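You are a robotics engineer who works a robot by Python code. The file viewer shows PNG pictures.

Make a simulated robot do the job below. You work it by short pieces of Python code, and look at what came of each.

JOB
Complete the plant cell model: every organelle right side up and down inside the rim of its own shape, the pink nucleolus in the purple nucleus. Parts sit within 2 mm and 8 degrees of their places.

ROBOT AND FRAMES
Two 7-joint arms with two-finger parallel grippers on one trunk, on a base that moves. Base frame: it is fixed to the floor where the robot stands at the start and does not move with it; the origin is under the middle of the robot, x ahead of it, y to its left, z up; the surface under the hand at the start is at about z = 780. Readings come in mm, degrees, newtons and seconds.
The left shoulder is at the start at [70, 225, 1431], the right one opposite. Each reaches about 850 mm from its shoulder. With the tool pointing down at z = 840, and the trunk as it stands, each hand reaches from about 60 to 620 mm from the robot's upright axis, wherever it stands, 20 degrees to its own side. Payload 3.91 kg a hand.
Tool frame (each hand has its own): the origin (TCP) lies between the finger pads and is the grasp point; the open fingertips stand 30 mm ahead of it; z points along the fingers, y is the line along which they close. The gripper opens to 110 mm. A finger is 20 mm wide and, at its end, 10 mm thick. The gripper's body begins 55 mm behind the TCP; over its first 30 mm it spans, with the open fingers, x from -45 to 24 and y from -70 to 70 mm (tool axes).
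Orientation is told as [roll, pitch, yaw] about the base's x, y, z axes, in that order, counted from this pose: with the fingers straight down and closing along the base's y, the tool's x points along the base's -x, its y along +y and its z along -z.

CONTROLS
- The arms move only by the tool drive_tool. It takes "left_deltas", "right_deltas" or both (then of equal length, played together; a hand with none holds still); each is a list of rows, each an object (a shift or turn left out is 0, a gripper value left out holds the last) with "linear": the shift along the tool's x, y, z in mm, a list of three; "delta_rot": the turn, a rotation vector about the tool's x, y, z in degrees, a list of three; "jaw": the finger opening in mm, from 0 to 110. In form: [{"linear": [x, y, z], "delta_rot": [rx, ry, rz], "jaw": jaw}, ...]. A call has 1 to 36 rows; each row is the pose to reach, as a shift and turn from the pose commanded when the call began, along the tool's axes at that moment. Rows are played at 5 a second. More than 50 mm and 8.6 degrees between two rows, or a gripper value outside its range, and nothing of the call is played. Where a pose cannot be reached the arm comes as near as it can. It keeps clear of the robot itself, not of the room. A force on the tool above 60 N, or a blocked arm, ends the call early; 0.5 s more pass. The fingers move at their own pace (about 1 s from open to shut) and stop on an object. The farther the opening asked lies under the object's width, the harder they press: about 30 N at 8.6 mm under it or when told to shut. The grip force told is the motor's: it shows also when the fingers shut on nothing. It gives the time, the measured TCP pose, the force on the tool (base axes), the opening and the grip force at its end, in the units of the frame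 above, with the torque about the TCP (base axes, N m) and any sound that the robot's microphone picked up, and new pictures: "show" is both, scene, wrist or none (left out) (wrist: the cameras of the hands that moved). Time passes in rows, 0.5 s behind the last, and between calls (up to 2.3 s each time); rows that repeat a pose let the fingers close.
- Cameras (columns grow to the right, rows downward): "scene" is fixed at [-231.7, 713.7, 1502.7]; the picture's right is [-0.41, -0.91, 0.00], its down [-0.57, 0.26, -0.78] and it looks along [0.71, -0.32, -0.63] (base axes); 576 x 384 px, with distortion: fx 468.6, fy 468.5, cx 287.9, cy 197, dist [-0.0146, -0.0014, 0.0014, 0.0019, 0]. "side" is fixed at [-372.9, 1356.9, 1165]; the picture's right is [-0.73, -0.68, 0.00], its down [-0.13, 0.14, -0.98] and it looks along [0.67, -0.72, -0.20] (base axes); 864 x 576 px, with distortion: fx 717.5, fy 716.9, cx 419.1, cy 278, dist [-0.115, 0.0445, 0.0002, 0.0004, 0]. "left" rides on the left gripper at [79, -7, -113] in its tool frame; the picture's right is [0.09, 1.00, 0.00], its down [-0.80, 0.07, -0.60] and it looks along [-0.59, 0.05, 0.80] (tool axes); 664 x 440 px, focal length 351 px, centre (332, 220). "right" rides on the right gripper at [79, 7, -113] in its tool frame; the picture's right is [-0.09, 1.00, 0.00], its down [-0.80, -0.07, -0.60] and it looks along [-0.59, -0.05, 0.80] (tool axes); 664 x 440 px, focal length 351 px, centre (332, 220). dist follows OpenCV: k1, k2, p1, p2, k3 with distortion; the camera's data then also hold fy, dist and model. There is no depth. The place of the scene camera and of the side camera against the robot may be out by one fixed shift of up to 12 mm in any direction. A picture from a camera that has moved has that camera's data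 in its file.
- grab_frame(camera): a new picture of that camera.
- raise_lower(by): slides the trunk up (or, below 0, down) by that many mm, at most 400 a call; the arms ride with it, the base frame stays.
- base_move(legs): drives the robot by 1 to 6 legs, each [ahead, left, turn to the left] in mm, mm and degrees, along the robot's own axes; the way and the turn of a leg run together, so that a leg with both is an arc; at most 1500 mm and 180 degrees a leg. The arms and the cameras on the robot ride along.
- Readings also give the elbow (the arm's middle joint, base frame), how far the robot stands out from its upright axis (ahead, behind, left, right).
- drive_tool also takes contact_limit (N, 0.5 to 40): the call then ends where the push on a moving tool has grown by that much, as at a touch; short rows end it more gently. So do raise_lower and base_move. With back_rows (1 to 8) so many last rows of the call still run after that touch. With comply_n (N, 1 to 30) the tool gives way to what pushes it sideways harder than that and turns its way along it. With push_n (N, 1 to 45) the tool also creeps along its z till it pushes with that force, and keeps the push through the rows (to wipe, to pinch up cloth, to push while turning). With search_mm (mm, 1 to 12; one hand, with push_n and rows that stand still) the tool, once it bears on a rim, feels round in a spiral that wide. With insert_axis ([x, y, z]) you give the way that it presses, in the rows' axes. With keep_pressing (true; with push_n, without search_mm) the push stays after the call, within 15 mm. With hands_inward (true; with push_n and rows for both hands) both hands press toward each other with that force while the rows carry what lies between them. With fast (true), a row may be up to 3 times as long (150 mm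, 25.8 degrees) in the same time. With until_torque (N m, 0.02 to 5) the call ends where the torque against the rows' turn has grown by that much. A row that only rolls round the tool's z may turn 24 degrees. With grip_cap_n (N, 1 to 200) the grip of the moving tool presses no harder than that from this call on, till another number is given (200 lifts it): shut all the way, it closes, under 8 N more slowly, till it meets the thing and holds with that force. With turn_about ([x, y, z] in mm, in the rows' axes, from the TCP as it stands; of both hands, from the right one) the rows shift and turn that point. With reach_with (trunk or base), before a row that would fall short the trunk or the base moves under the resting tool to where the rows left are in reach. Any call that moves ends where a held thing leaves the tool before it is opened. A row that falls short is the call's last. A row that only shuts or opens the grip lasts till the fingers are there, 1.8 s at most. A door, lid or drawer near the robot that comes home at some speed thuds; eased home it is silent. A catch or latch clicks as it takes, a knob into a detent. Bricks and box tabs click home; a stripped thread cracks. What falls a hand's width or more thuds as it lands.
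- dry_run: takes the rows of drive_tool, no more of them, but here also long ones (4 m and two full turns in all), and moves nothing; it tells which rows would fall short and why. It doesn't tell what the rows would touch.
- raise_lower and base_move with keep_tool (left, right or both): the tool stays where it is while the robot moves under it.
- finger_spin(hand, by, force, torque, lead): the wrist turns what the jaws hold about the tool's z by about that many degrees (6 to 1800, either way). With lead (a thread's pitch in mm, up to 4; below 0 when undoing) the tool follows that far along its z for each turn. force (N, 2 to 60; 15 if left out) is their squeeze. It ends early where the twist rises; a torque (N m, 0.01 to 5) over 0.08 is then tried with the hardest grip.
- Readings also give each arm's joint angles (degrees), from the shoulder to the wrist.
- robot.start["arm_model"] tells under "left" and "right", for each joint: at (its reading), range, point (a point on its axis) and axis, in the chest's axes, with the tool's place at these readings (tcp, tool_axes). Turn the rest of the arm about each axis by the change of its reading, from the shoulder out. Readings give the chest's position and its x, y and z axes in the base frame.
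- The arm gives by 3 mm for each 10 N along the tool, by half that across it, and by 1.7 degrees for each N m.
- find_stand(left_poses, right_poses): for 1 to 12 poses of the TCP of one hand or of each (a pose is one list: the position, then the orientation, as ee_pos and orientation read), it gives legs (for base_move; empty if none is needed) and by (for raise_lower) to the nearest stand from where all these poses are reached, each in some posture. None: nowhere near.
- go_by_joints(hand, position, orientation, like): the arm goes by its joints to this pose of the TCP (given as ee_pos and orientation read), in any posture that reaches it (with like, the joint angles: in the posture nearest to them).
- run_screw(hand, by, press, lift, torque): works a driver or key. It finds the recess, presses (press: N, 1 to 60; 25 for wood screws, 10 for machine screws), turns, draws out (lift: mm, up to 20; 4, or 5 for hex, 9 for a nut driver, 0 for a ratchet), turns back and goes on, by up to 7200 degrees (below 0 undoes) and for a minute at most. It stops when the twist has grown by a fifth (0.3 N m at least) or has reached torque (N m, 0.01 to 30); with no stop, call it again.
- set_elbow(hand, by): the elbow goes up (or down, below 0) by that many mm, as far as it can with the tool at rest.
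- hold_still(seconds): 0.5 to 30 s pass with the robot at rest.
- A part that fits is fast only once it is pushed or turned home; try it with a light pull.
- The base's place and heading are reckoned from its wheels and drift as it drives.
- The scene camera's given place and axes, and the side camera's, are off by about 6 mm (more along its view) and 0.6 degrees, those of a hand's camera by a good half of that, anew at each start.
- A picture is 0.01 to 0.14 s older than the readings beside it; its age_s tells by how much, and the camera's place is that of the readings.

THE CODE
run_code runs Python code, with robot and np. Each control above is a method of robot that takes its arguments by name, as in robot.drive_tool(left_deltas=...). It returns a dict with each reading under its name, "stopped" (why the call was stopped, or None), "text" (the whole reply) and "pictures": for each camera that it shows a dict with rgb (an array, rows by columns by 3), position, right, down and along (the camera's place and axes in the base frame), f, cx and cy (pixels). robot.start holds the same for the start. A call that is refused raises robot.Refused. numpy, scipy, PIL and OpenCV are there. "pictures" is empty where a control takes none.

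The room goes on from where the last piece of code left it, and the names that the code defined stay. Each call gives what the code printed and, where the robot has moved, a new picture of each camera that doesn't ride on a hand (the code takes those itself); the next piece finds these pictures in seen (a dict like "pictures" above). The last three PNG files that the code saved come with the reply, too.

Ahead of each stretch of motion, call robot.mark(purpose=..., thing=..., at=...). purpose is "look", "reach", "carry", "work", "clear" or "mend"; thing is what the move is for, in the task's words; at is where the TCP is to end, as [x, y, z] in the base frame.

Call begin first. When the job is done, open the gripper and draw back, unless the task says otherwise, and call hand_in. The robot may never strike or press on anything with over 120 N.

Request:
begin()

```text
The code runs in /workdir/runs/start0.
time_s: 0.0
left_ee_pos: [387.8, 470.2, 1088.5]
left_orientation: [-0.1, 0.2, 0.0]
left_force: [0.4, -0.1, -0.4]
left_wrist_torque: [0.0, -0.01, 0.01]
left_width: 109.9
left_gripper_force: 0.0
left_joint angles: [-33.9, 106.4, 7.6, 103.0, -60.4, 7.2, 110.9]
left_elbow: [134.7, 515.2, 1494.1]
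right_ee_pos: [442.6, 29.0, 995.7]
right_orientation: [-0.1, 0.1, 0.0]
right_force: [-0.2, 0.6, -0.1]
right_wrist_torque: [0.01, -0.02, 0.01]
right_width: 109.9
right_gripper_force: 0.1
right_joint angles: [11.4, -7.2, -34.6, 86.8, 3.6, -100.2, 31.7]
right_elbow: [146.1, -175.8, 1146.4]
trunk travel left (down, up): [-926.0, 14.0]
robot x, y, heading: [3.7, -2.1, -0.1]
stands out: [494.0, 265.0, 585.0, 283.0]
chest position: [5.3, 3.8, 1429.8]
chest axes: [[1.0, 0.0, -0.0031], [0.0, 1.0, -0.0024], [0.0031, 0.0024, 1.0]]
at 0 s; pictures: scene, side
```

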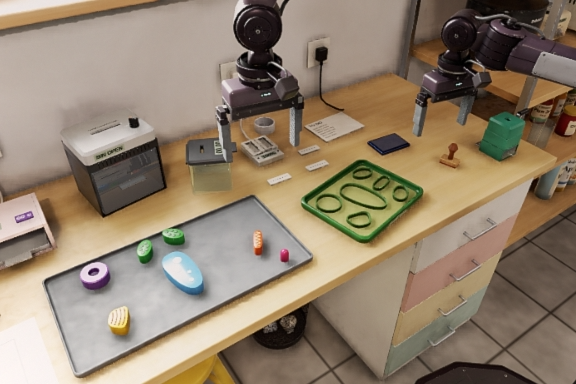

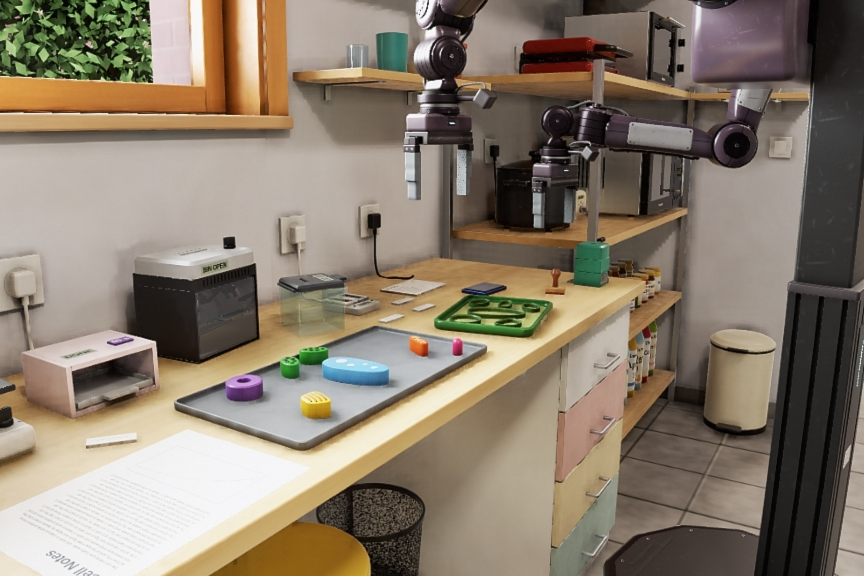

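```python
from PIL import Image
import cv2, json
print(robot.start.keys())
print(robot.start['arm_model'])
P={}
for c in ['scene','side','left','right']:
    r=robot.grab_frame(camera=c)
    p=r['pictures'][c]; P[c]=p
    print(c,{k:v for k,v in p.items() if k!='rgb'})
def up(a,s): return Image.fromarray(a).resize((int(a.shape[1]*s),int(a.shape[0]*s)),Image.LANCZOS)
up(P['left']['rgb'],2).save('l.png'); up(P['right']['rgb'],2).save('r.png')
up(P['scene']['rgb'][130:384,20:440],3.5).save('s.png')
```

```text
dict_keys(['stopped', 'text', 'time_s', 'left_ee_pos', 'left_orientation', 'left_force', 'left_wrist_torque', 'left_width', 'left_gripper_force', 'left_joint angles', 'left_elbow', 'right_ee_pos', 'right_orientation', 'right_force', 'right_wrist_torque', 'right_width', 'right_gripper_force', 'right_joint angles', 'right_elbow', 'trunk travel left (down, up)', 'robot x, y, heading', 'stands out', 'chest position', 'chest axes', 'pictures', 'arm_model'])
{'left': {'at': [-33.9, 106.37, 7.64, 102.98, -60.44, 7.21, 110.91], 'range': [[-66.0, 170.0], [-23.0, 147.0], [-147.0, 147.0], [2.0, 144.0], [-84.0, 84.0], [-115.0, 115.0], [-172.0, 172.0]], 'point': [[65.5, 151.6, 0.8], [65.5, 221.6, 0.9], [79.6, 307.9, 22.2], [130.4, 508.5, 63.0], [376.0, 455.6, -72.9], [379.8, 464.7, -147.2], [380.1, 464.9, -202.2]], 'axis': [[0.0, -1.0, -0.0024], [0.8317, 0.0013, -0.5552], [-0.1564, -0.9589, -0.2367], [-0.4173, 0.2813, -0.8641], [-0.3535, -0.9263, -0.1309], [-0.9341, 0.357, -0.0035], [-0.0052, -0.0038, 1.0]], 'slides': [False, False, False, False, False, False, False], 'tcp': [380.8, 465.4, -337.2], 'tool_axes': [[-1.0, 0.0001, -0.0052], [0.0001, 1.0, 0.0038], [0.0052, 0.0038, -1.0]]}, 'right': {'at': [11.43, -7.22, -34.64, 86.8, 3.61, -100.16, 31.72], 'range': [[-66.0, 170.0], [-23.0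, 147.0], [-147.0, 147.0], [2.0, 144.0], [-84.0, 84.0], [-115.0, 115.0], [-172.0, 172.0]], 'point': [[65.5, -158.4, 0.0], [65.5, -228.4, -0.1], [83.5, -216.9, -87.6], [141.2, -178.7, -286.8], [372.8, -14.5, -254.5], [435.5, 24.3, -240.8], [435.8, 24.5, -295.8]], 'axis': [[0.0, -1.0, -0.0024], [-0.9796, 0.0005, -0.2012], [0.1996, 0.1281, -0.9715], [0.5776, -0.8163, 0.0111], [0.1551, 0.0965, -0.9832], [0.526, -0.8505, -0.0004], [0.0053, 0.0038, -1.0]], 'slides': [False, False, False, False, False, False, False], 'tcp': [436.5, 25.0, -430.8], 'tool_axes': [[-1.0, -0.0002, -0.0053], [-0.0002, 1.0, 0.0038], [0.0053, 0.0038, -1.0]]}}
scene {'position': array([-231.7,  713.7, 1502.7]), 'right': array([-0.4086, -0.9127,  0.    ]), 'down': array([-0.5728,  0.2564, -0.7786]), 'along': array([ 0.7106, -0.3181, -0.6276]), 'f': 468.6, 'cx': 287.9, 'cy': 197.0, 'fy': 468.5, 'dist': array([-0.0146, -0.0014,  0.0014,  0.0019,  0.    ]), 'model': 'radial', 'age_s': 0.103}
side {'position': array([-372.9, 1356.9, 1165. ]), 'right': array([-0.7339, -0.6793,  0.    ]), 'down': array([-0.1339,  0.1447, -0.9804]), 'along': array([ 0.666 , -0.7194, -0.1972]), 'f': 717.5, 'cx': 419.1, 'cy': 278.0, 'fy': 716.9, 'dist': array([-0.115 ,  0.0445,  0.0002,  0.0004,  0.    ]), 'model': 'radial', 'age_s': 0.083}
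left {'position': array([ 309. ,  463.5, 1202.8]), 'right': array([-8.810e-02,  9.961e-01, -6.000e-04]), 'down': array([0.8017, 0.0712, 0.5934]), 'along': array([ 0.5911,  0.0519, -0.8049]), 'f': 351.0, 'cx': 332.0, 'cy': 220.0, 'age_s': 0.042}
right {'position': array([ 365.4,   37.7, 1109. ]), 'right': array([ 8.650e-02,  9.962e-01, -1.000e-04]), 'down': array([ 0.8018, -0.0696,  0.5936]), 'along': array([ 0.5914, -0.0514, -0.8047]), 'f': 351.0, 'cx': 332.0, 'cy': 220.0, 'age_s': 0.05}
at 0 s; pictures: l.png, r.png, s.png
```

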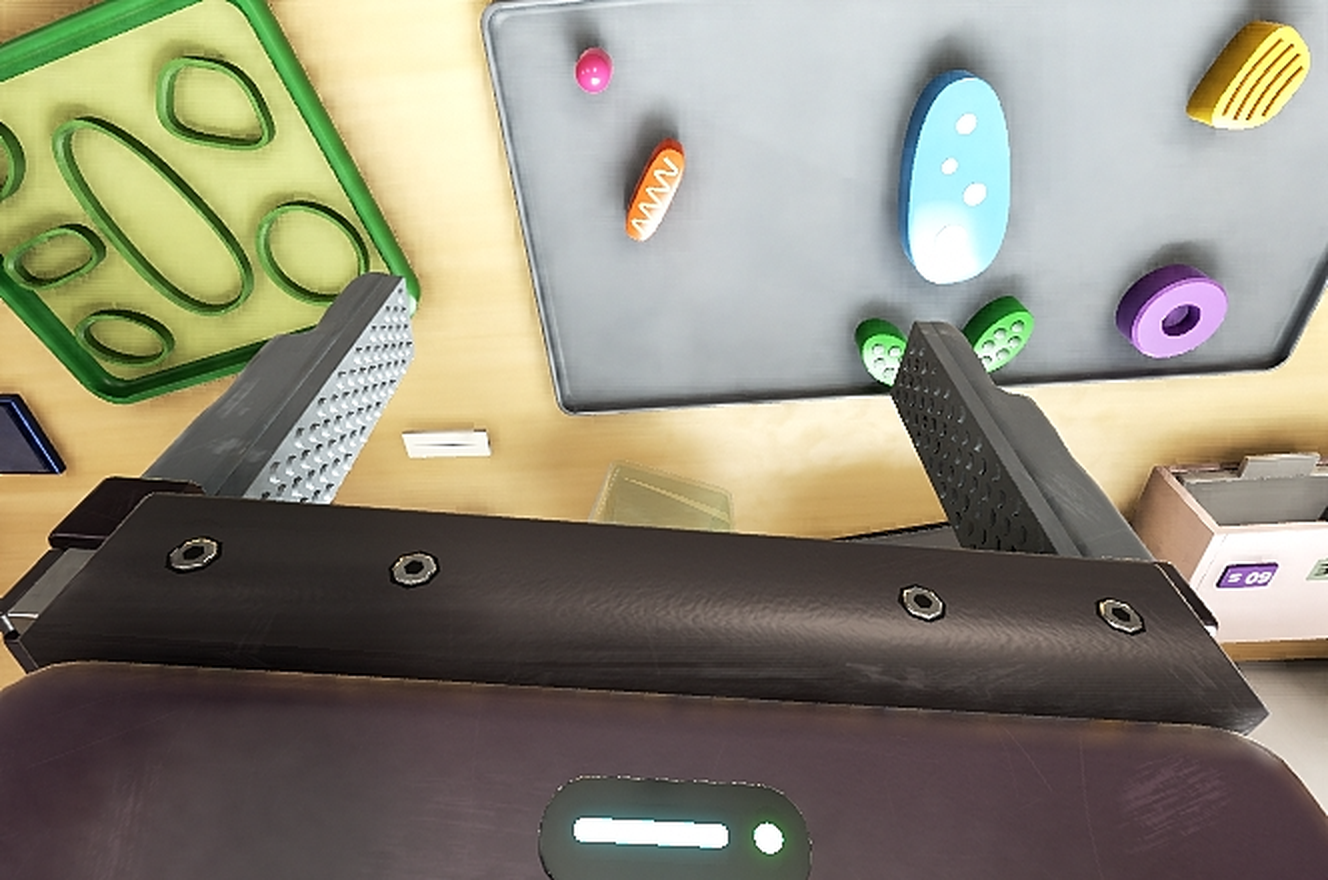

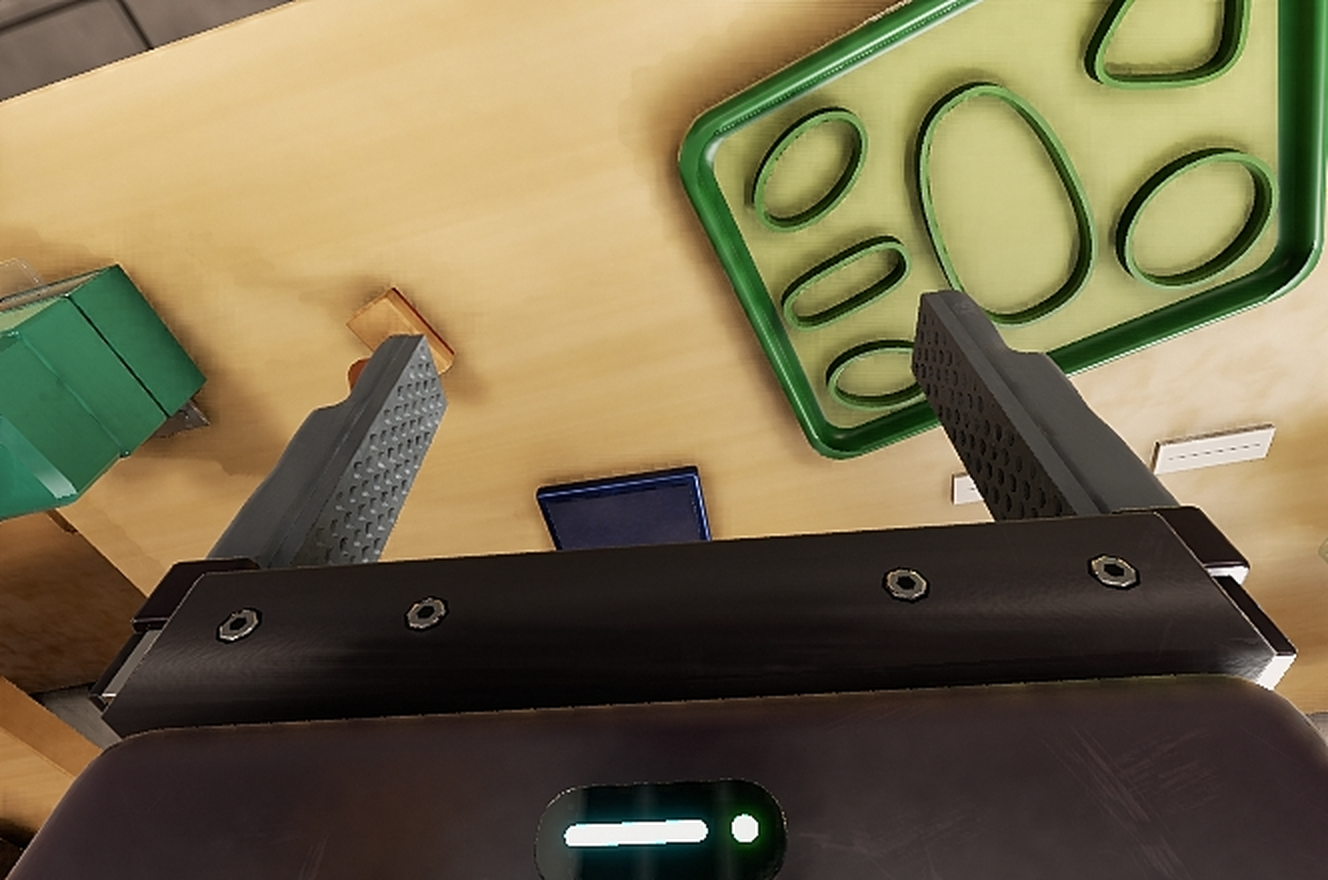

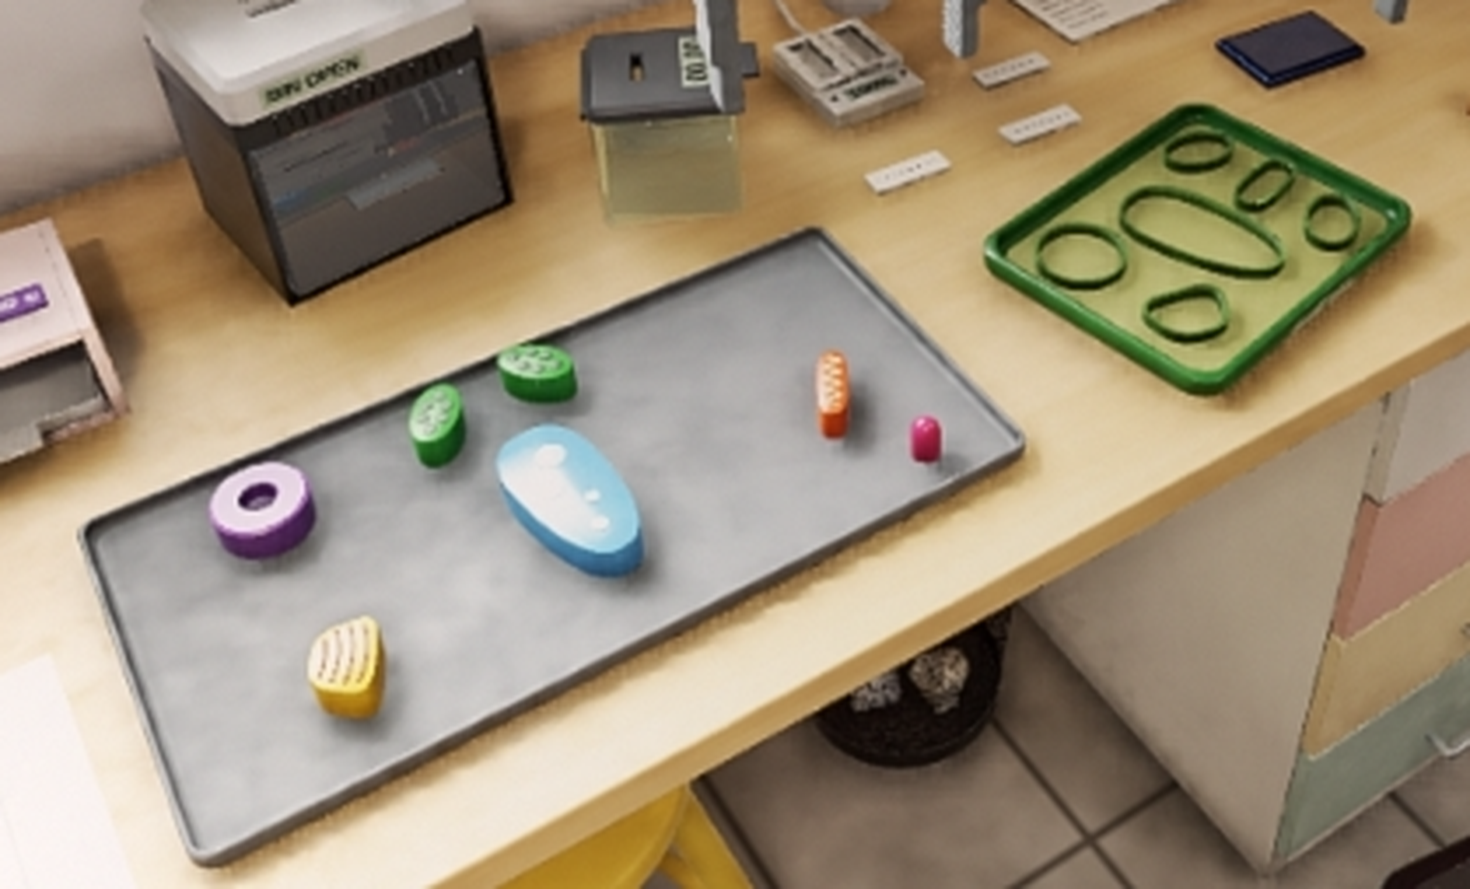

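```python
from scipy.spatial.transform import Rotation as Rot
from PIL import ImageDraw
def proj(p,X):
    X=np.asarray(X,float); d=X-p['position']
    z=d@p['along']; x=(d@p['right'])/z; y=(d@p['down'])/z
    if 'dist' in p and p['dist'] is not None:
        k1,k2,p1,p2,k3=p['dist']; r2=x*x+y*y; k=1+k1*r2+k2*r2**2+k3*r2**3
        x,y=x*k+2*p1*x*y+p2*(r2+2*x*x), y*k+p1*(r2+2*y*y)+2*p2*x*y
    return np.stack([p['cx']+p['f']*x,p['cy']+p.get('fy',p['f'])*y],-1)
def ray(p,uv):
    uv=np.asarray(uv,float).reshape(-1,2)
    K=np.array([[p['f'],0,p['cx']],[0,p.get('fy',p['f']),p['cy']],[0,0,1]])
    n=cv2.undistortPoints(uv.reshape(-1,1,2),K,np.array(p.get('dist',np.zeros(5)),float)).reshape(-1,2)
    return n[:,:1]*p['right']+n[:,1:]*p['down']+p['along']
def back(p,uv,z):
    d=ray(p,uv); t=(z-p['position'][2])/d[:,2]
    return p['position']+d*t[:,None]
def tri(obs):
    A=np.zeros((3,3));b=np.zeros(3)
    for p,uv in obs:
        d=ray(p,uv)[0]; d/=np.linalg.norm(d); M=np.eye(3)-np.outer(d,d); A+=M; b+=M@p['position']
    X=np.linalg.solve(A,b)
    return X,[np.round(proj(p,X)-np.array(uv),1) for p,uv in obs]
def ortho(p,x0,x1,y0,y1,z,s=3,grid=20):
    # rows: x increasing downward ; cols: y increasing to the right
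    xs=x0+np.arange(int((x1-x0)*s))/s; ys=y0+np.arange(int((y1-y0)*s))/s
    X,Y=np.meshgrid(xs,ys,indexing='ij')
    uv=proj(p,np.stack([X,Y,np.full_like(X,z)],-1)).astype(np.float32)
    im=cv2.remap(p['rgb'],uv[...,0],uv[...,1],cv2.INTER_CUBIC)
    I=Image.fromarray(im)
    if grid:
        d=ImageDraw.Draw(I)
        for x in range(int(np.ceil(x0/grid)*grid),int(x1),grid):
            d.text((0,(x-x0)*s),str(x),fill=(255,0,0))
            for y in range(int(np.ceil(y0/grid)*grid),int(y1),grid):
                u,v=(y-y0)*s,(x-x0)*s
                d.line([u-2,v,u+2,v],fill=(255,0,0)); d.line([u,v-2,u,v+2],fill=(255,0,0))
        for y in range(int(np.ceil(y0/grid)*grid),int(y1),grid): d.text(((y-y0)*s,0),str(y),fill=(255,0,0))
    return I
S=lambda u,v:(20+u/3.5,130+v/3.5)
print('nuc hole',tri([(P['left'],(1181/2,318/2)),(P['scene'],S(258,495)),(P['side'],(243.5,380))]))
print('vac spot',tri([(P['left'],(966/2,123/2)),(P['scene'],S(599,523))]))
print('vac spot',tri([(P['left'],(949/2,166/2)),(P['scene'],S(591,495))]))
print('label',tri([(P['left'],(446/2,443/2)),(P['scene'],S(907,172)),(P['right'],(1215/2,449/2)),(P['side'],(391.5,318))]))
ortho(P['left'],280,660,100,820,800,2,40).save('l.png')
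ortho(P['scene'],280,660,100,820,800,2,40).save('s.png')
ortho(P['right'],340,620,40,360,790,4,20).save('r.png')
```

```text
nuc hole (array([483.61217336, 804.86926202, 813.11480825]), [array([3.9, 6.9]), array([2.2, 2.7]), array([1.8, 1.1])])
vac spot (array([382.89106863, 632.34485606, 817.25674331]), [array([5.7, 6.1]), array([4.1, 1.9])])
vac spot (array([404.90845066, 631.03613476, 816.49587466]), [array([5.5, 6. ]), array([4.1, 2. ])])
label (array([641.43278183, 337.41637462, 787.8494957 ]), [array([5.4, 6.1]), array([3.5, 2.1]), array([3.1, 4. ]), array([2.5, 1.7])])
at 0 s; pictures: l.png, s.png, r.png
```

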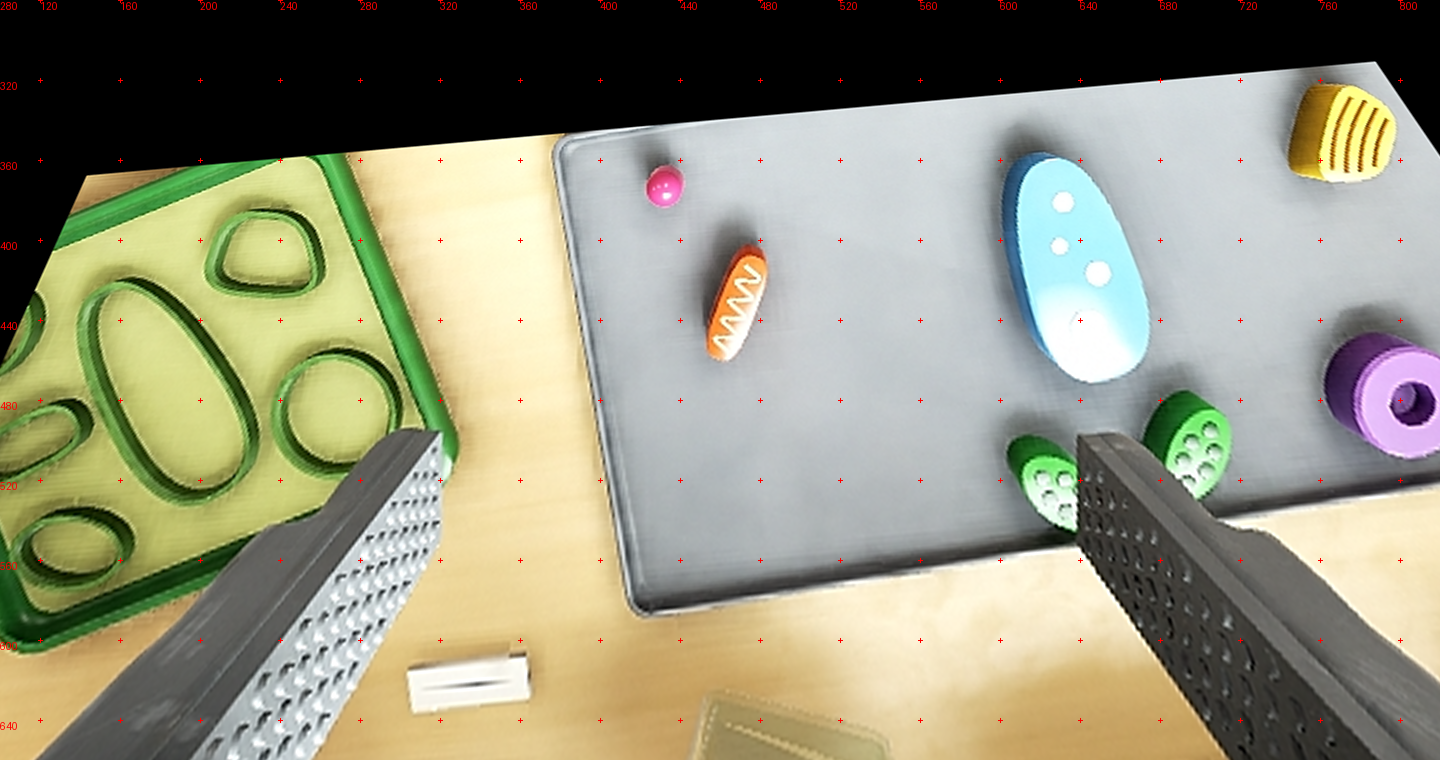

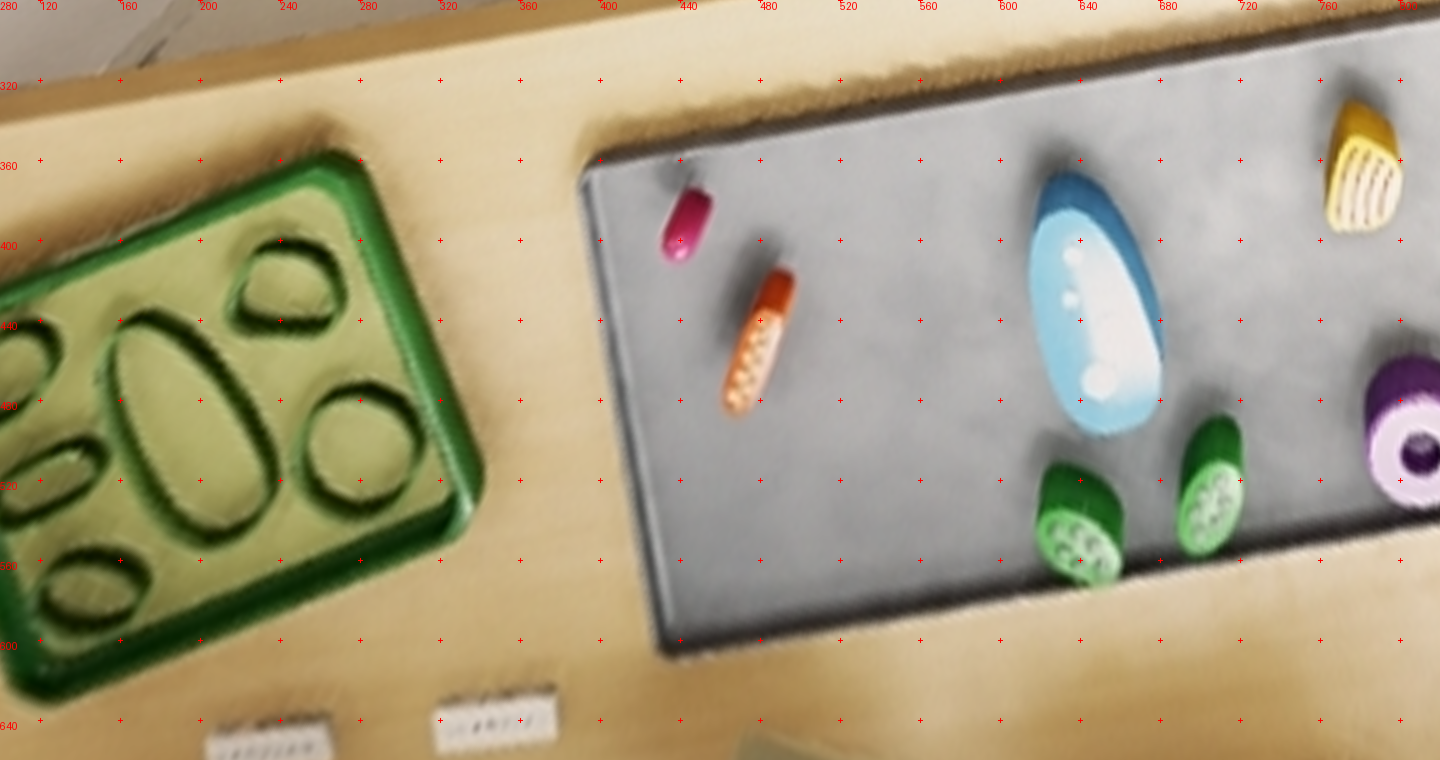

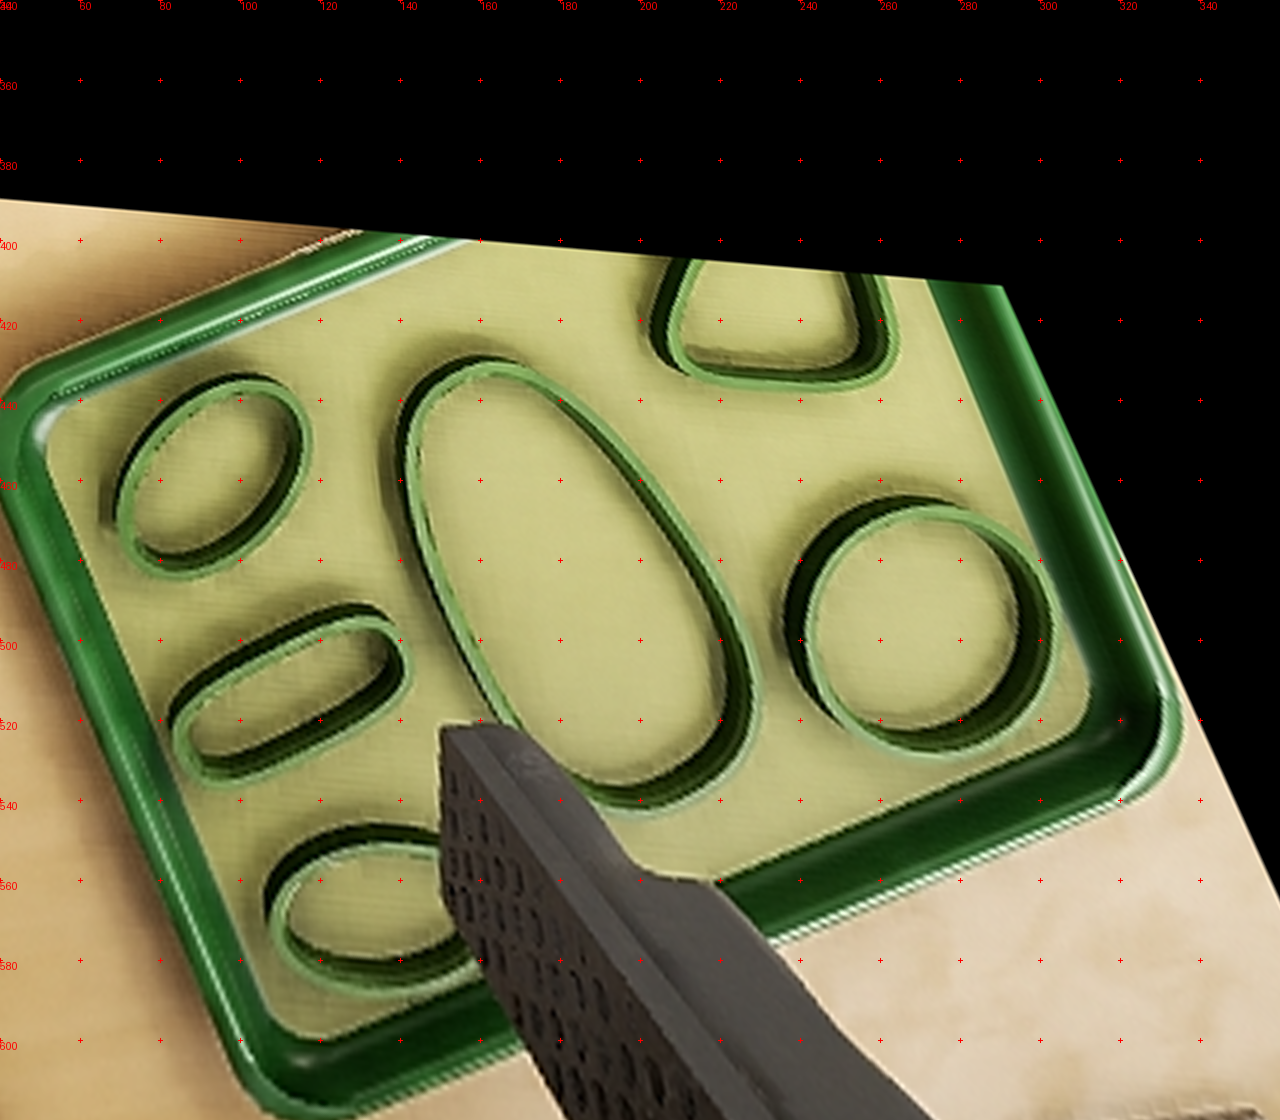

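```python
poses=[[412,635,828,0,0,14],[483,184,830,0,0,24],[345,772,828,0,0,-10],[410,233,830,0,0,90],[478,795,828,0,0,0],[522,622,828,0,0,45],[565,137,830,0,0,95],[457,92,830,0,0,-42],[512,112,830,0,0,-64],[372,432,830,0,0,0],[500,692,828,0,0,-20],[565,137,900,0,0,95]]
r=robot.find_stand(left_poses=poses); print(r['text'])
print('drawer corner',back(P['scene'],[(383,378),(310,305)],0), back(P['side'],[(551,576)],100))
for z in [400,450,500]:
    print('stool',z,back(P['side'],[(370,560),(330,527),(250,545)],z).round(),back(P['scene'],[(215,358),(205,380)],z).round())
for z in [150,200,250,300]:
    print('base',z,back(P['side'],[(605,562),(640,535),(690,525),(755,533)],z).round()[:,:2].tolist(),back(P['scene'],[(420,380),(455,363),(500,366),(545,380)],z).round()[:,:2].tolist())
print('edge',back(P['scene'],[(130,384),(300,297),(555,160)],780).round())
print('bin',back(P['scene'],[(278,348)],0).round())
up(P['side']['rgb'][280:440,160:570],3.5).save('s.png')
```

```text
legs: [[75.0, 150.0, 0.0], [0.0, 0.0, -30.0]]
by: -200.0
drawer corner [[426.0056972   59.70310535   0.        ]
 [809.87327387 151.4367945    0.        ]] [[444.20413138  -5.57060967 100.        ]]
stool 400 [[488. 560. 400.]
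 [629. 536. 400.]
 [689. 685. 400.]] [[479. 606. 400.]
 [430. 648. 400.]]
stool 450 [[432. 612. 450.]
 [564. 590. 450.]
 [620. 729. 450.]] [[447. 611. 450.]
 [400. 651. 450.]]
stool 500 [[375. 664. 500.]
 [498. 643. 500.]
 [550. 773. 500.]] [[415. 616. 500.]
 [370. 654. 500.]]
base 150 [[338.0, -77.0], [329.0, -247.0], [249.0, -380.0], [100.0, -452.0]] [[308.0, 24.0], [310.0, -114.0], [243.0, -237.0], [148.0, -330.0]]
base 200 [[303.0, -7.0], [294.0, -168.0], [218.0, -294.0], [76.0, -362.0]] [[288.0, 50.0], [290.0, -83.0], [225.0, -202.0], [134.0, -292.0]]
base 250 [[268.0, 64.0], [260.0, -89.0], [188.0, -209.0], [53.0, -273.0]] [[268.0, 75.0], [270.0, -53.0], [208.0, -167.0], [120.0, -253.0]]
base 300 [[233.0, 135.0], [225.0, -10.0], [157.0, -123.0], [30.0, -184.0]] [[248.0, 100.0], [250.0, -22.0], [190.0, -132.0], [106.0, -215.0]]
edge [[ 245.  786.  780.]
 [ 294.  452.  780.]
 [ 436. -385.  780.]]
bin [[683. 344.   0.]]
at 0 s; pictures: scene, side, s.png
```

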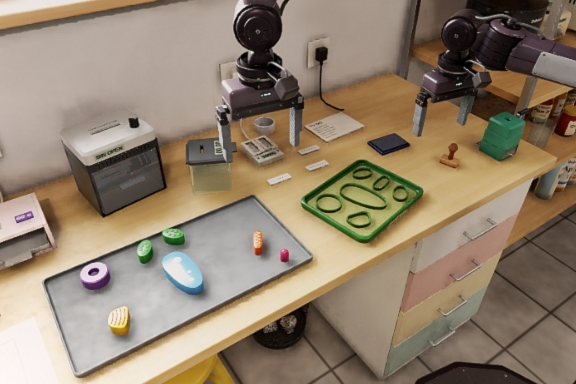

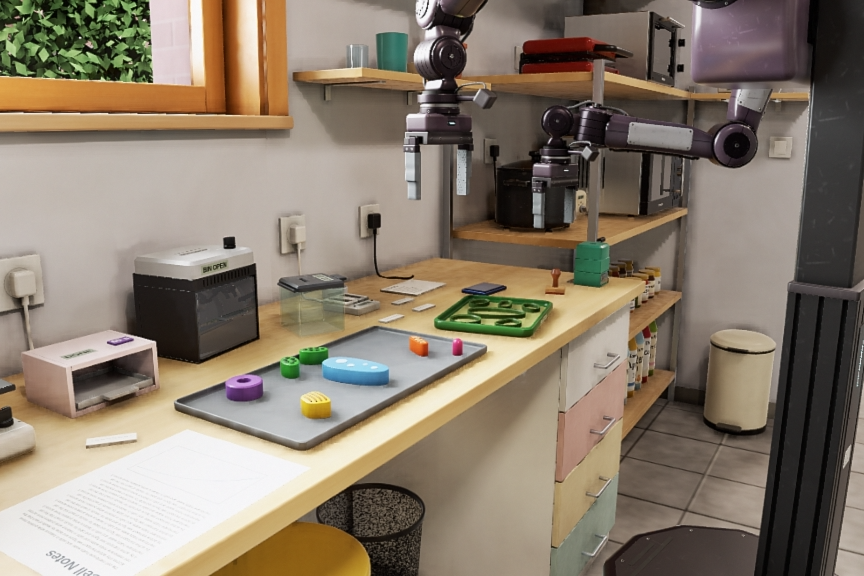

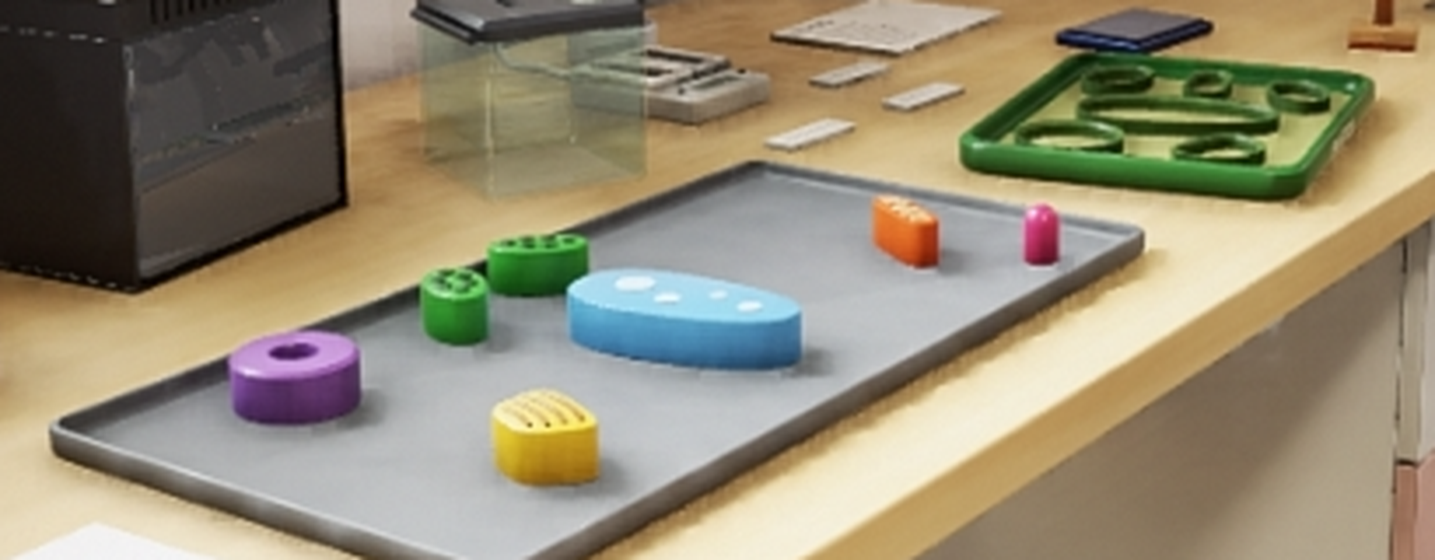

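```python
from scipy.optimize import least_squares
AM=robot.start['arm_model']
R0=np.diag([-1.,1,-1])
def Rof(o): return Rot.from_euler('xyz',o,degrees=True).as_matrix()@R0
def fk(h,q):
    m=AM[h]; R=np.eye(3); t=np.zeros(3); pts=[]
    for i in range(7):
        a=np.array(m['axis'][i]); a/=np.linalg.norm(a); p=np.array(m['point'][i])
        pts.append(R@p+t)
        Ri=Rot.from_rotvec(a*np.radians(q[i]-m['at'][i])).as_matrix()
        t=R@(p-Ri@p)+t; R=R@Ri
    return R@np.array(m['tcp'])+t, R@np.array(m['tool_axes']).T, pts
def ik(h,pos,ori,stand,q0):
    bx,by,hd,cz=stand
    Rb=Rot.from_euler('z',hd,degrees=True).as_matrix()
    p=Rb.T@(np.array(pos)-[bx,by,cz]); R=Rb.T@Rof(ori)
    rg=np.array(AM[h]['range']); mid=rg.mean(1); half=(rg[:,1]-rg[:,0])/2
    def f(q):
        pp,RR,_=fk(h,q)
        return np.r_[pp-p,200*Rot.from_matrix(RR@R.T).as_rotvec(),1.0*((q-mid)/half)**3]
    s=least_squares(f,np.clip(q0,rg[:,0]+1,rg[:,1]-1),bounds=(rg[:,0],rg[:,1]),max_nfev=40)
    return s.x,np.linalg.norm(s.fun[:6]),np.min(half-abs(s.x-mid))
import time;t=time.time()
q0=np.array(AM['left']['at'])
for st in [(75,150,-30,1230),(50,230,0,1280),(50,230,0,1330),(60,230,-10,1300),(50,230,0,1230),(40,250,-20,1300),(70,250,-20,1350)]:
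    res=[ik('left',p[:3],p[3:],st,q0) for p in poses]
    print(st,[(round(e,1),round(m)) for q,e,m in res],time.time()-t)
for (q,e,m),p in zip(res,poses): print(p,q.round())
```

```text
(75, 150, -30, 1230) [(np.float64(0.0), 26), (np.float64(38.4), 0), (np.float64(0.0), 38), (np.float64(0.0), 6), (np.float64(0.0), 43), (np.float64(0.0), 2), (np.float64(0.1), 7), (np.float64(33.7), 0), (np.float64(17.7), 0), (np.float64(0.0), 6), (np.float64(0.0), 34), (np.float64(12.5), 0)] 0.3417823314666748
(50, 230, 0, 1280) [(np.float64(0.0), 1), (np.float64(192.9), 0), (np.float64(0.0), 21), (np.float64(0.0), 14), (np.float64(24.7), 0), (np.float64(41.7), 0), (np.float64(362.4), 0), (np.float64(238.4), 0), (np.float64(234.2), 0), (np.float64(34.1), 0), (np.float64(20.2), 0), (np.float64(340.7), 0)] 0.669029951095581
(50, 230, 0, 1330) [(np.float64(0.0), 25), (np.float64(221.1), 0), (np.float64(0.0), 35), (np.float64(0.1), 23), (np.float64(62.3), 0), (np.float64(77.8), 0), (np.float64(381.7), 0), (np.float64(268.3), 0), (np.float64(264.2), 0), (np.float64(0.0), 9), (np.float64(61.6), 0), (np.float64(355.6), 0)] 1.052483320236206
(60, 230, -10, 1300) [(np.float64(0.0), 38), (np.float64(171.5), 0), (np.float64(0.0), 45), (np.float64(0.0), 19), (np.float64(0.0), 27), (np.float64(0.0), 17), (np.float64(337.0), 0), (np.float64(204.3), 0), (np.float64(195.9), 0), (np.float64(0.0), 17), (np.float64(0.0), 19), (np.float64(314.8), 0)] 1.4602408409118652
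(50, 230, 0, 1230) [(np.float64(0.0), 14), (np.float64(170.2), 0), (np.float64(0.0), 38), (np.float64(0.1), 7), (np.float64(0.0), 2), (np.float64(11.5), 0), (np.float64(346.3), 0), (np.float64(211.9), 0), (np.float64(207.6), 0), (np.float64(0.0), 0), (np.float64(0.0), 3), (np.float64(328.4), 0)] 1.7830970287322998
(40, 250, -20, 1300) [(np.float64(0.0), 36), (np.float64(160.9), 0), (np.float64(0.0), 40), (np.float64(0.0), 19), (np.float64(0.0), 48), (np.float64(0.0), 21), (np.float64(318.9), 0), (np.float64(172.6), 0), (np.float64(162.5), 0), (np.float64(0.0), 20), (np.float64(0.0), 27), (np.float64(0.0), 12)] 2.185045003890991
(70, 250, -20, 1350) [(np.float64(0.1), 10), (np.float64(186.9), 0), (np.float64(0.0), 49), (np.float64(0.0), 28), (np.float64(0.1), 42), (np.float64(0.0), 25), (np.float64(0.0), 16), (np.float64(207.2), 0), (np.float64(195.2), 0), (np.float64(0.0), 27), (np.float64(0.0), 45), (np.float64(0.0), 17)] 2.618400812149048
[412, 635, 828, 0, 0, 14] [-56.  58.  21. 100. -54. -24. 105.]
[483, 184, 830, 0, 0, 24] [-66. 146.  15. 120.  -6.  -8. 172.]
[345, 772, 828, 0, 0, -10] [ -7.  98. -82.  91.  -2.   7. 101.]
[410, 233, 830, 0, 0, 90] [-14.   6. -32. 102.  39. -87. 103.]
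[478, 795, 828, 0, 0, 0] [-24.  86. -34.  69. -33.  15.  97.]
[522, 622, 828, 0, 0, 45] [-18.  68. -10.  84. -59. -18. 143.]
[565, 137, 830, 0, 0, 95] [ 16.  -7. -20.  67.  11. -85. 125.]
[457, 92, 830, 0, 0, -42] [-66. 147.  30. 121. -18.  -3. 142.]
[512, 112, 830, 0, 0, -64] [-66. 147.  28. 116. -18.  -1. 117.]
[372, 432, 830, 0, 0, 0] [-20.  61. -27. 117. -55. -45. 124.]
[500, 692, 828, 0, 0, -20] [ -8.  85. -43.  83. -39.   1.  85.]
[565, 137, 900, 0, 0, 95] [ 16.  -6. -19.  80.   2. -96. 134.]
at 0 s; pictures: none, as the robot has not moved
```

```python
qd=np.array([10,30,-30,80,0,-70,50.])
for st in [(75,150,-30,1230),(50,230,0,1280),(50,230,0,1330),(60,230,-10,1300),(60,230,-10,1350),(40,250,-20,1300),(70,250,-20,1350),(80,250,0,1350),(80,250,0,1380),(90,250,0,1330),(80,250,-10,1380)]:
    res=[ik('left',p[:3],p[3:],st,qd) for p in poses]
    print(st,[(int(e),round(m)) for q,e,m in res])
for (q,e,m),p in zip(res,poses): print(p,q.round())
```

```text
(75, 150, -30, 1230) [(0, 0), (0, 8), (58, 0), (0, 7), (0, 18), (0, 9), (0, 6), (0, 7), (0, 7), (0, 5), (0, 11), (12, 0)]
(50, 230, 0, 1280) [(0, 16), (0, 15), (0, 16), (0, 14), (0, 22), (0, 18), (0, 3), (0, 6), (0, 5), (0, 17), (0, 18), (0, 3)]
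(50, 230, 0, 1330) [(0, 20), (0, 15), (0, 24), (0, 23), (0, 25), (0, 27), (0, 3), (0, 7), (0, 7), (0, 26), (0, 28), (0, 3)]
(60, 230, -10, 1300) [(0, 24), (0, 19), (0, 19), (0, 18), (0, 23), (0, 19), (0, 10), (0, 14), (0, 13), (0, 22), (0, 20), (0, 13)]
(60, 230, -10, 1350) [(0, 22), (0, 21), (0, 10), (0, 27), (0, 28), (0, 29), (0, 10), (0, 16), (0, 16), (0, 22), (0, 30), (0, 11)]
(40, 250, -20, 1300) [(0, 14), (0, 19), (0, 10), (0, 18), (0, 22), (0, 19), (0, 14), (0, 17), (0, 16), (0, 9), (0, 19), (0, 11)]
(70, 250, -20, 1350) [(0, 40), (0, 23), (0, 49), (0, 28), (0, 24), (0, 25), (0, 14), (0, 19), (0, 20), (0, 24), (0, 28), (0, 18)]
(80, 250, 0, 1350) [(0, 20), (0, 16), (0, 25), (0, 24), (0, 34), (0, 29), (0, 2), (0, 7), (0, 6), (0, 28), (0, 30), (0, 2)]
(80, 250, 0, 1380) [(0, 25), (0, 17), (0, 13), (0, 22), (0, 40), (0, 34), (0, 0), (0, 6), (0, 5), (0, 36), (0, 37), (0, 2)]
(90, 250, 0, 1330) [(0, 14), (0, 16), (0, 20), (0, 23), (0, 29), (0, 24), (0, 3), (0, 7), (0, 6), (0, 28), (0, 25), (0, 3)]
(80, 250, -10, 1380) [(0, 33), (0, 23), (0, 58), (0, 24), (0, 20), (0, 32), (0, 9), (0, 16), (0, 16), (0, 29), (0, 35), (0, 9)]
[412, 635, 828, 0, 0, 14] [-26.  65. -12.  94. -51. -25. 106.]
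[483, 184, 830, 0, 0, 24] [  9.  -0. -31.  75. -32. -81.  96.]
[345, 772, 828, 0, 0, -10] [ -1.  89. -69.  86. -20.   3.  89.]
[410, 233, 830, 0, 0, 90] [ -9.   1. -37.  92.  34. -82. 103.]
[478, 795, 828, 0, 0, 0] [ -3.  36.  36.  52. -64. -56.  28.]
[522, 622, 828, 0, 0, 45] [ -1.   9.  37.  78. -47. -80.  64.]
[565, 137, 830, 0, 0, 95] [ 23. -14. -26.  50.   7. -77. 128.]
[457, 92, 830, 0, 0, -42] [ 27.  -7. -50.  54. -54. -70.  68.]
[512, 112, 830, 0, 0, -64] [ 30.  -7. -43.  48. -49. -69.  34.]
[372, 432, 830, 0, 0, 0] [-28.  19.  -1. 108. -55. -70.  73.]
[500, 692, 828, 0, 0, -20] [ -0.  12.  46.  74. -47. -79. -11.]
[565, 137, 900, 0, 0, 95] [ 21. -14. -30.  64.  22. -89. 115.]
at 0 s; pictures: none, as the robot has not moved
```

```python
print('shredder',back(P['scene'],[(104,216),(166,188)],780).round(), 'box',back(P['scene'],[(192,192),(231,190)],780).round())
P0=dict(P)
robot.mark(purpose="reach",thing="organelles on the tray",at=[565,575,1088])
r=robot.base_move(legs=[[45,225,-15]]); print(r['text'])
V=[]
def snap(tag,c='left'):
    r=robot.grab_frame(camera=c); p=r['pictures'][c]; p['tag']=tag; p['cam']=c
    p['read']={k:v for k,v in r.items() if k not in('pictures','text')}
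    V.append(p); return p
pl=snap('base','left'); pr=snap('base','right')
print(pl['read'])
up(pl['rgb'],2).save('l.png'); up(pr['rgb'],2).save('r.png')
```

```text
shredder [[699. 771. 780.]
 [746. 613. 780.]] box [[703. 558. 780.]
 [670. 466. 780.]]
time_s: 2.6
left_ee_pos: [570.5, 577.1, 1089.4]
left_orientation: [-0.1, 0.1, -14.7]
left_force: [-0.4, -0.4, 0.6]
left_wrist_torque: [-0.04, -0.02, 0.0]
left_width: 109.9
left_gripper_force: 0.0
left_joint angles: [-33.9, 106.4, 7.7, 102.9, -60.5, 7.3, 110.9]
left_elbow: [336.7, 680.5, 1491.4]
right_ee_pos: [511.8, 138.2, 995.7]
right_orientation: [-0.1, 0.0, -14.7]
right_force: [-0.9, 0.2, 0.1]
right_wrist_torque: [-0.01, -0.03, 0.02]
right_width: 109.9
right_gripper_force: 0.1
right_joint angles: [11.4, -7.2, -34.7, 86.8, 3.6, -100.2, 31.8]
right_elbow: [171.4, 15.2, 1143.7]
trunk travel left (down, up): [-926.0, 14.0]
robot x, y, heading: [76.5, 219.1, -14.4]
stands out: [494.0, 265.0, 586.0, 282.0]
chest position: [79.9, 221.8, 1431.2]
chest axes: [[0.9675, -0.2528, -0.0035], [0.2528, 0.9675, -0.003], [0.0041, 0.002, 1.0]]
{'stopped': None, 'taken': ''}
at 3 s; pictures: scene, side, l.png, r.png
```

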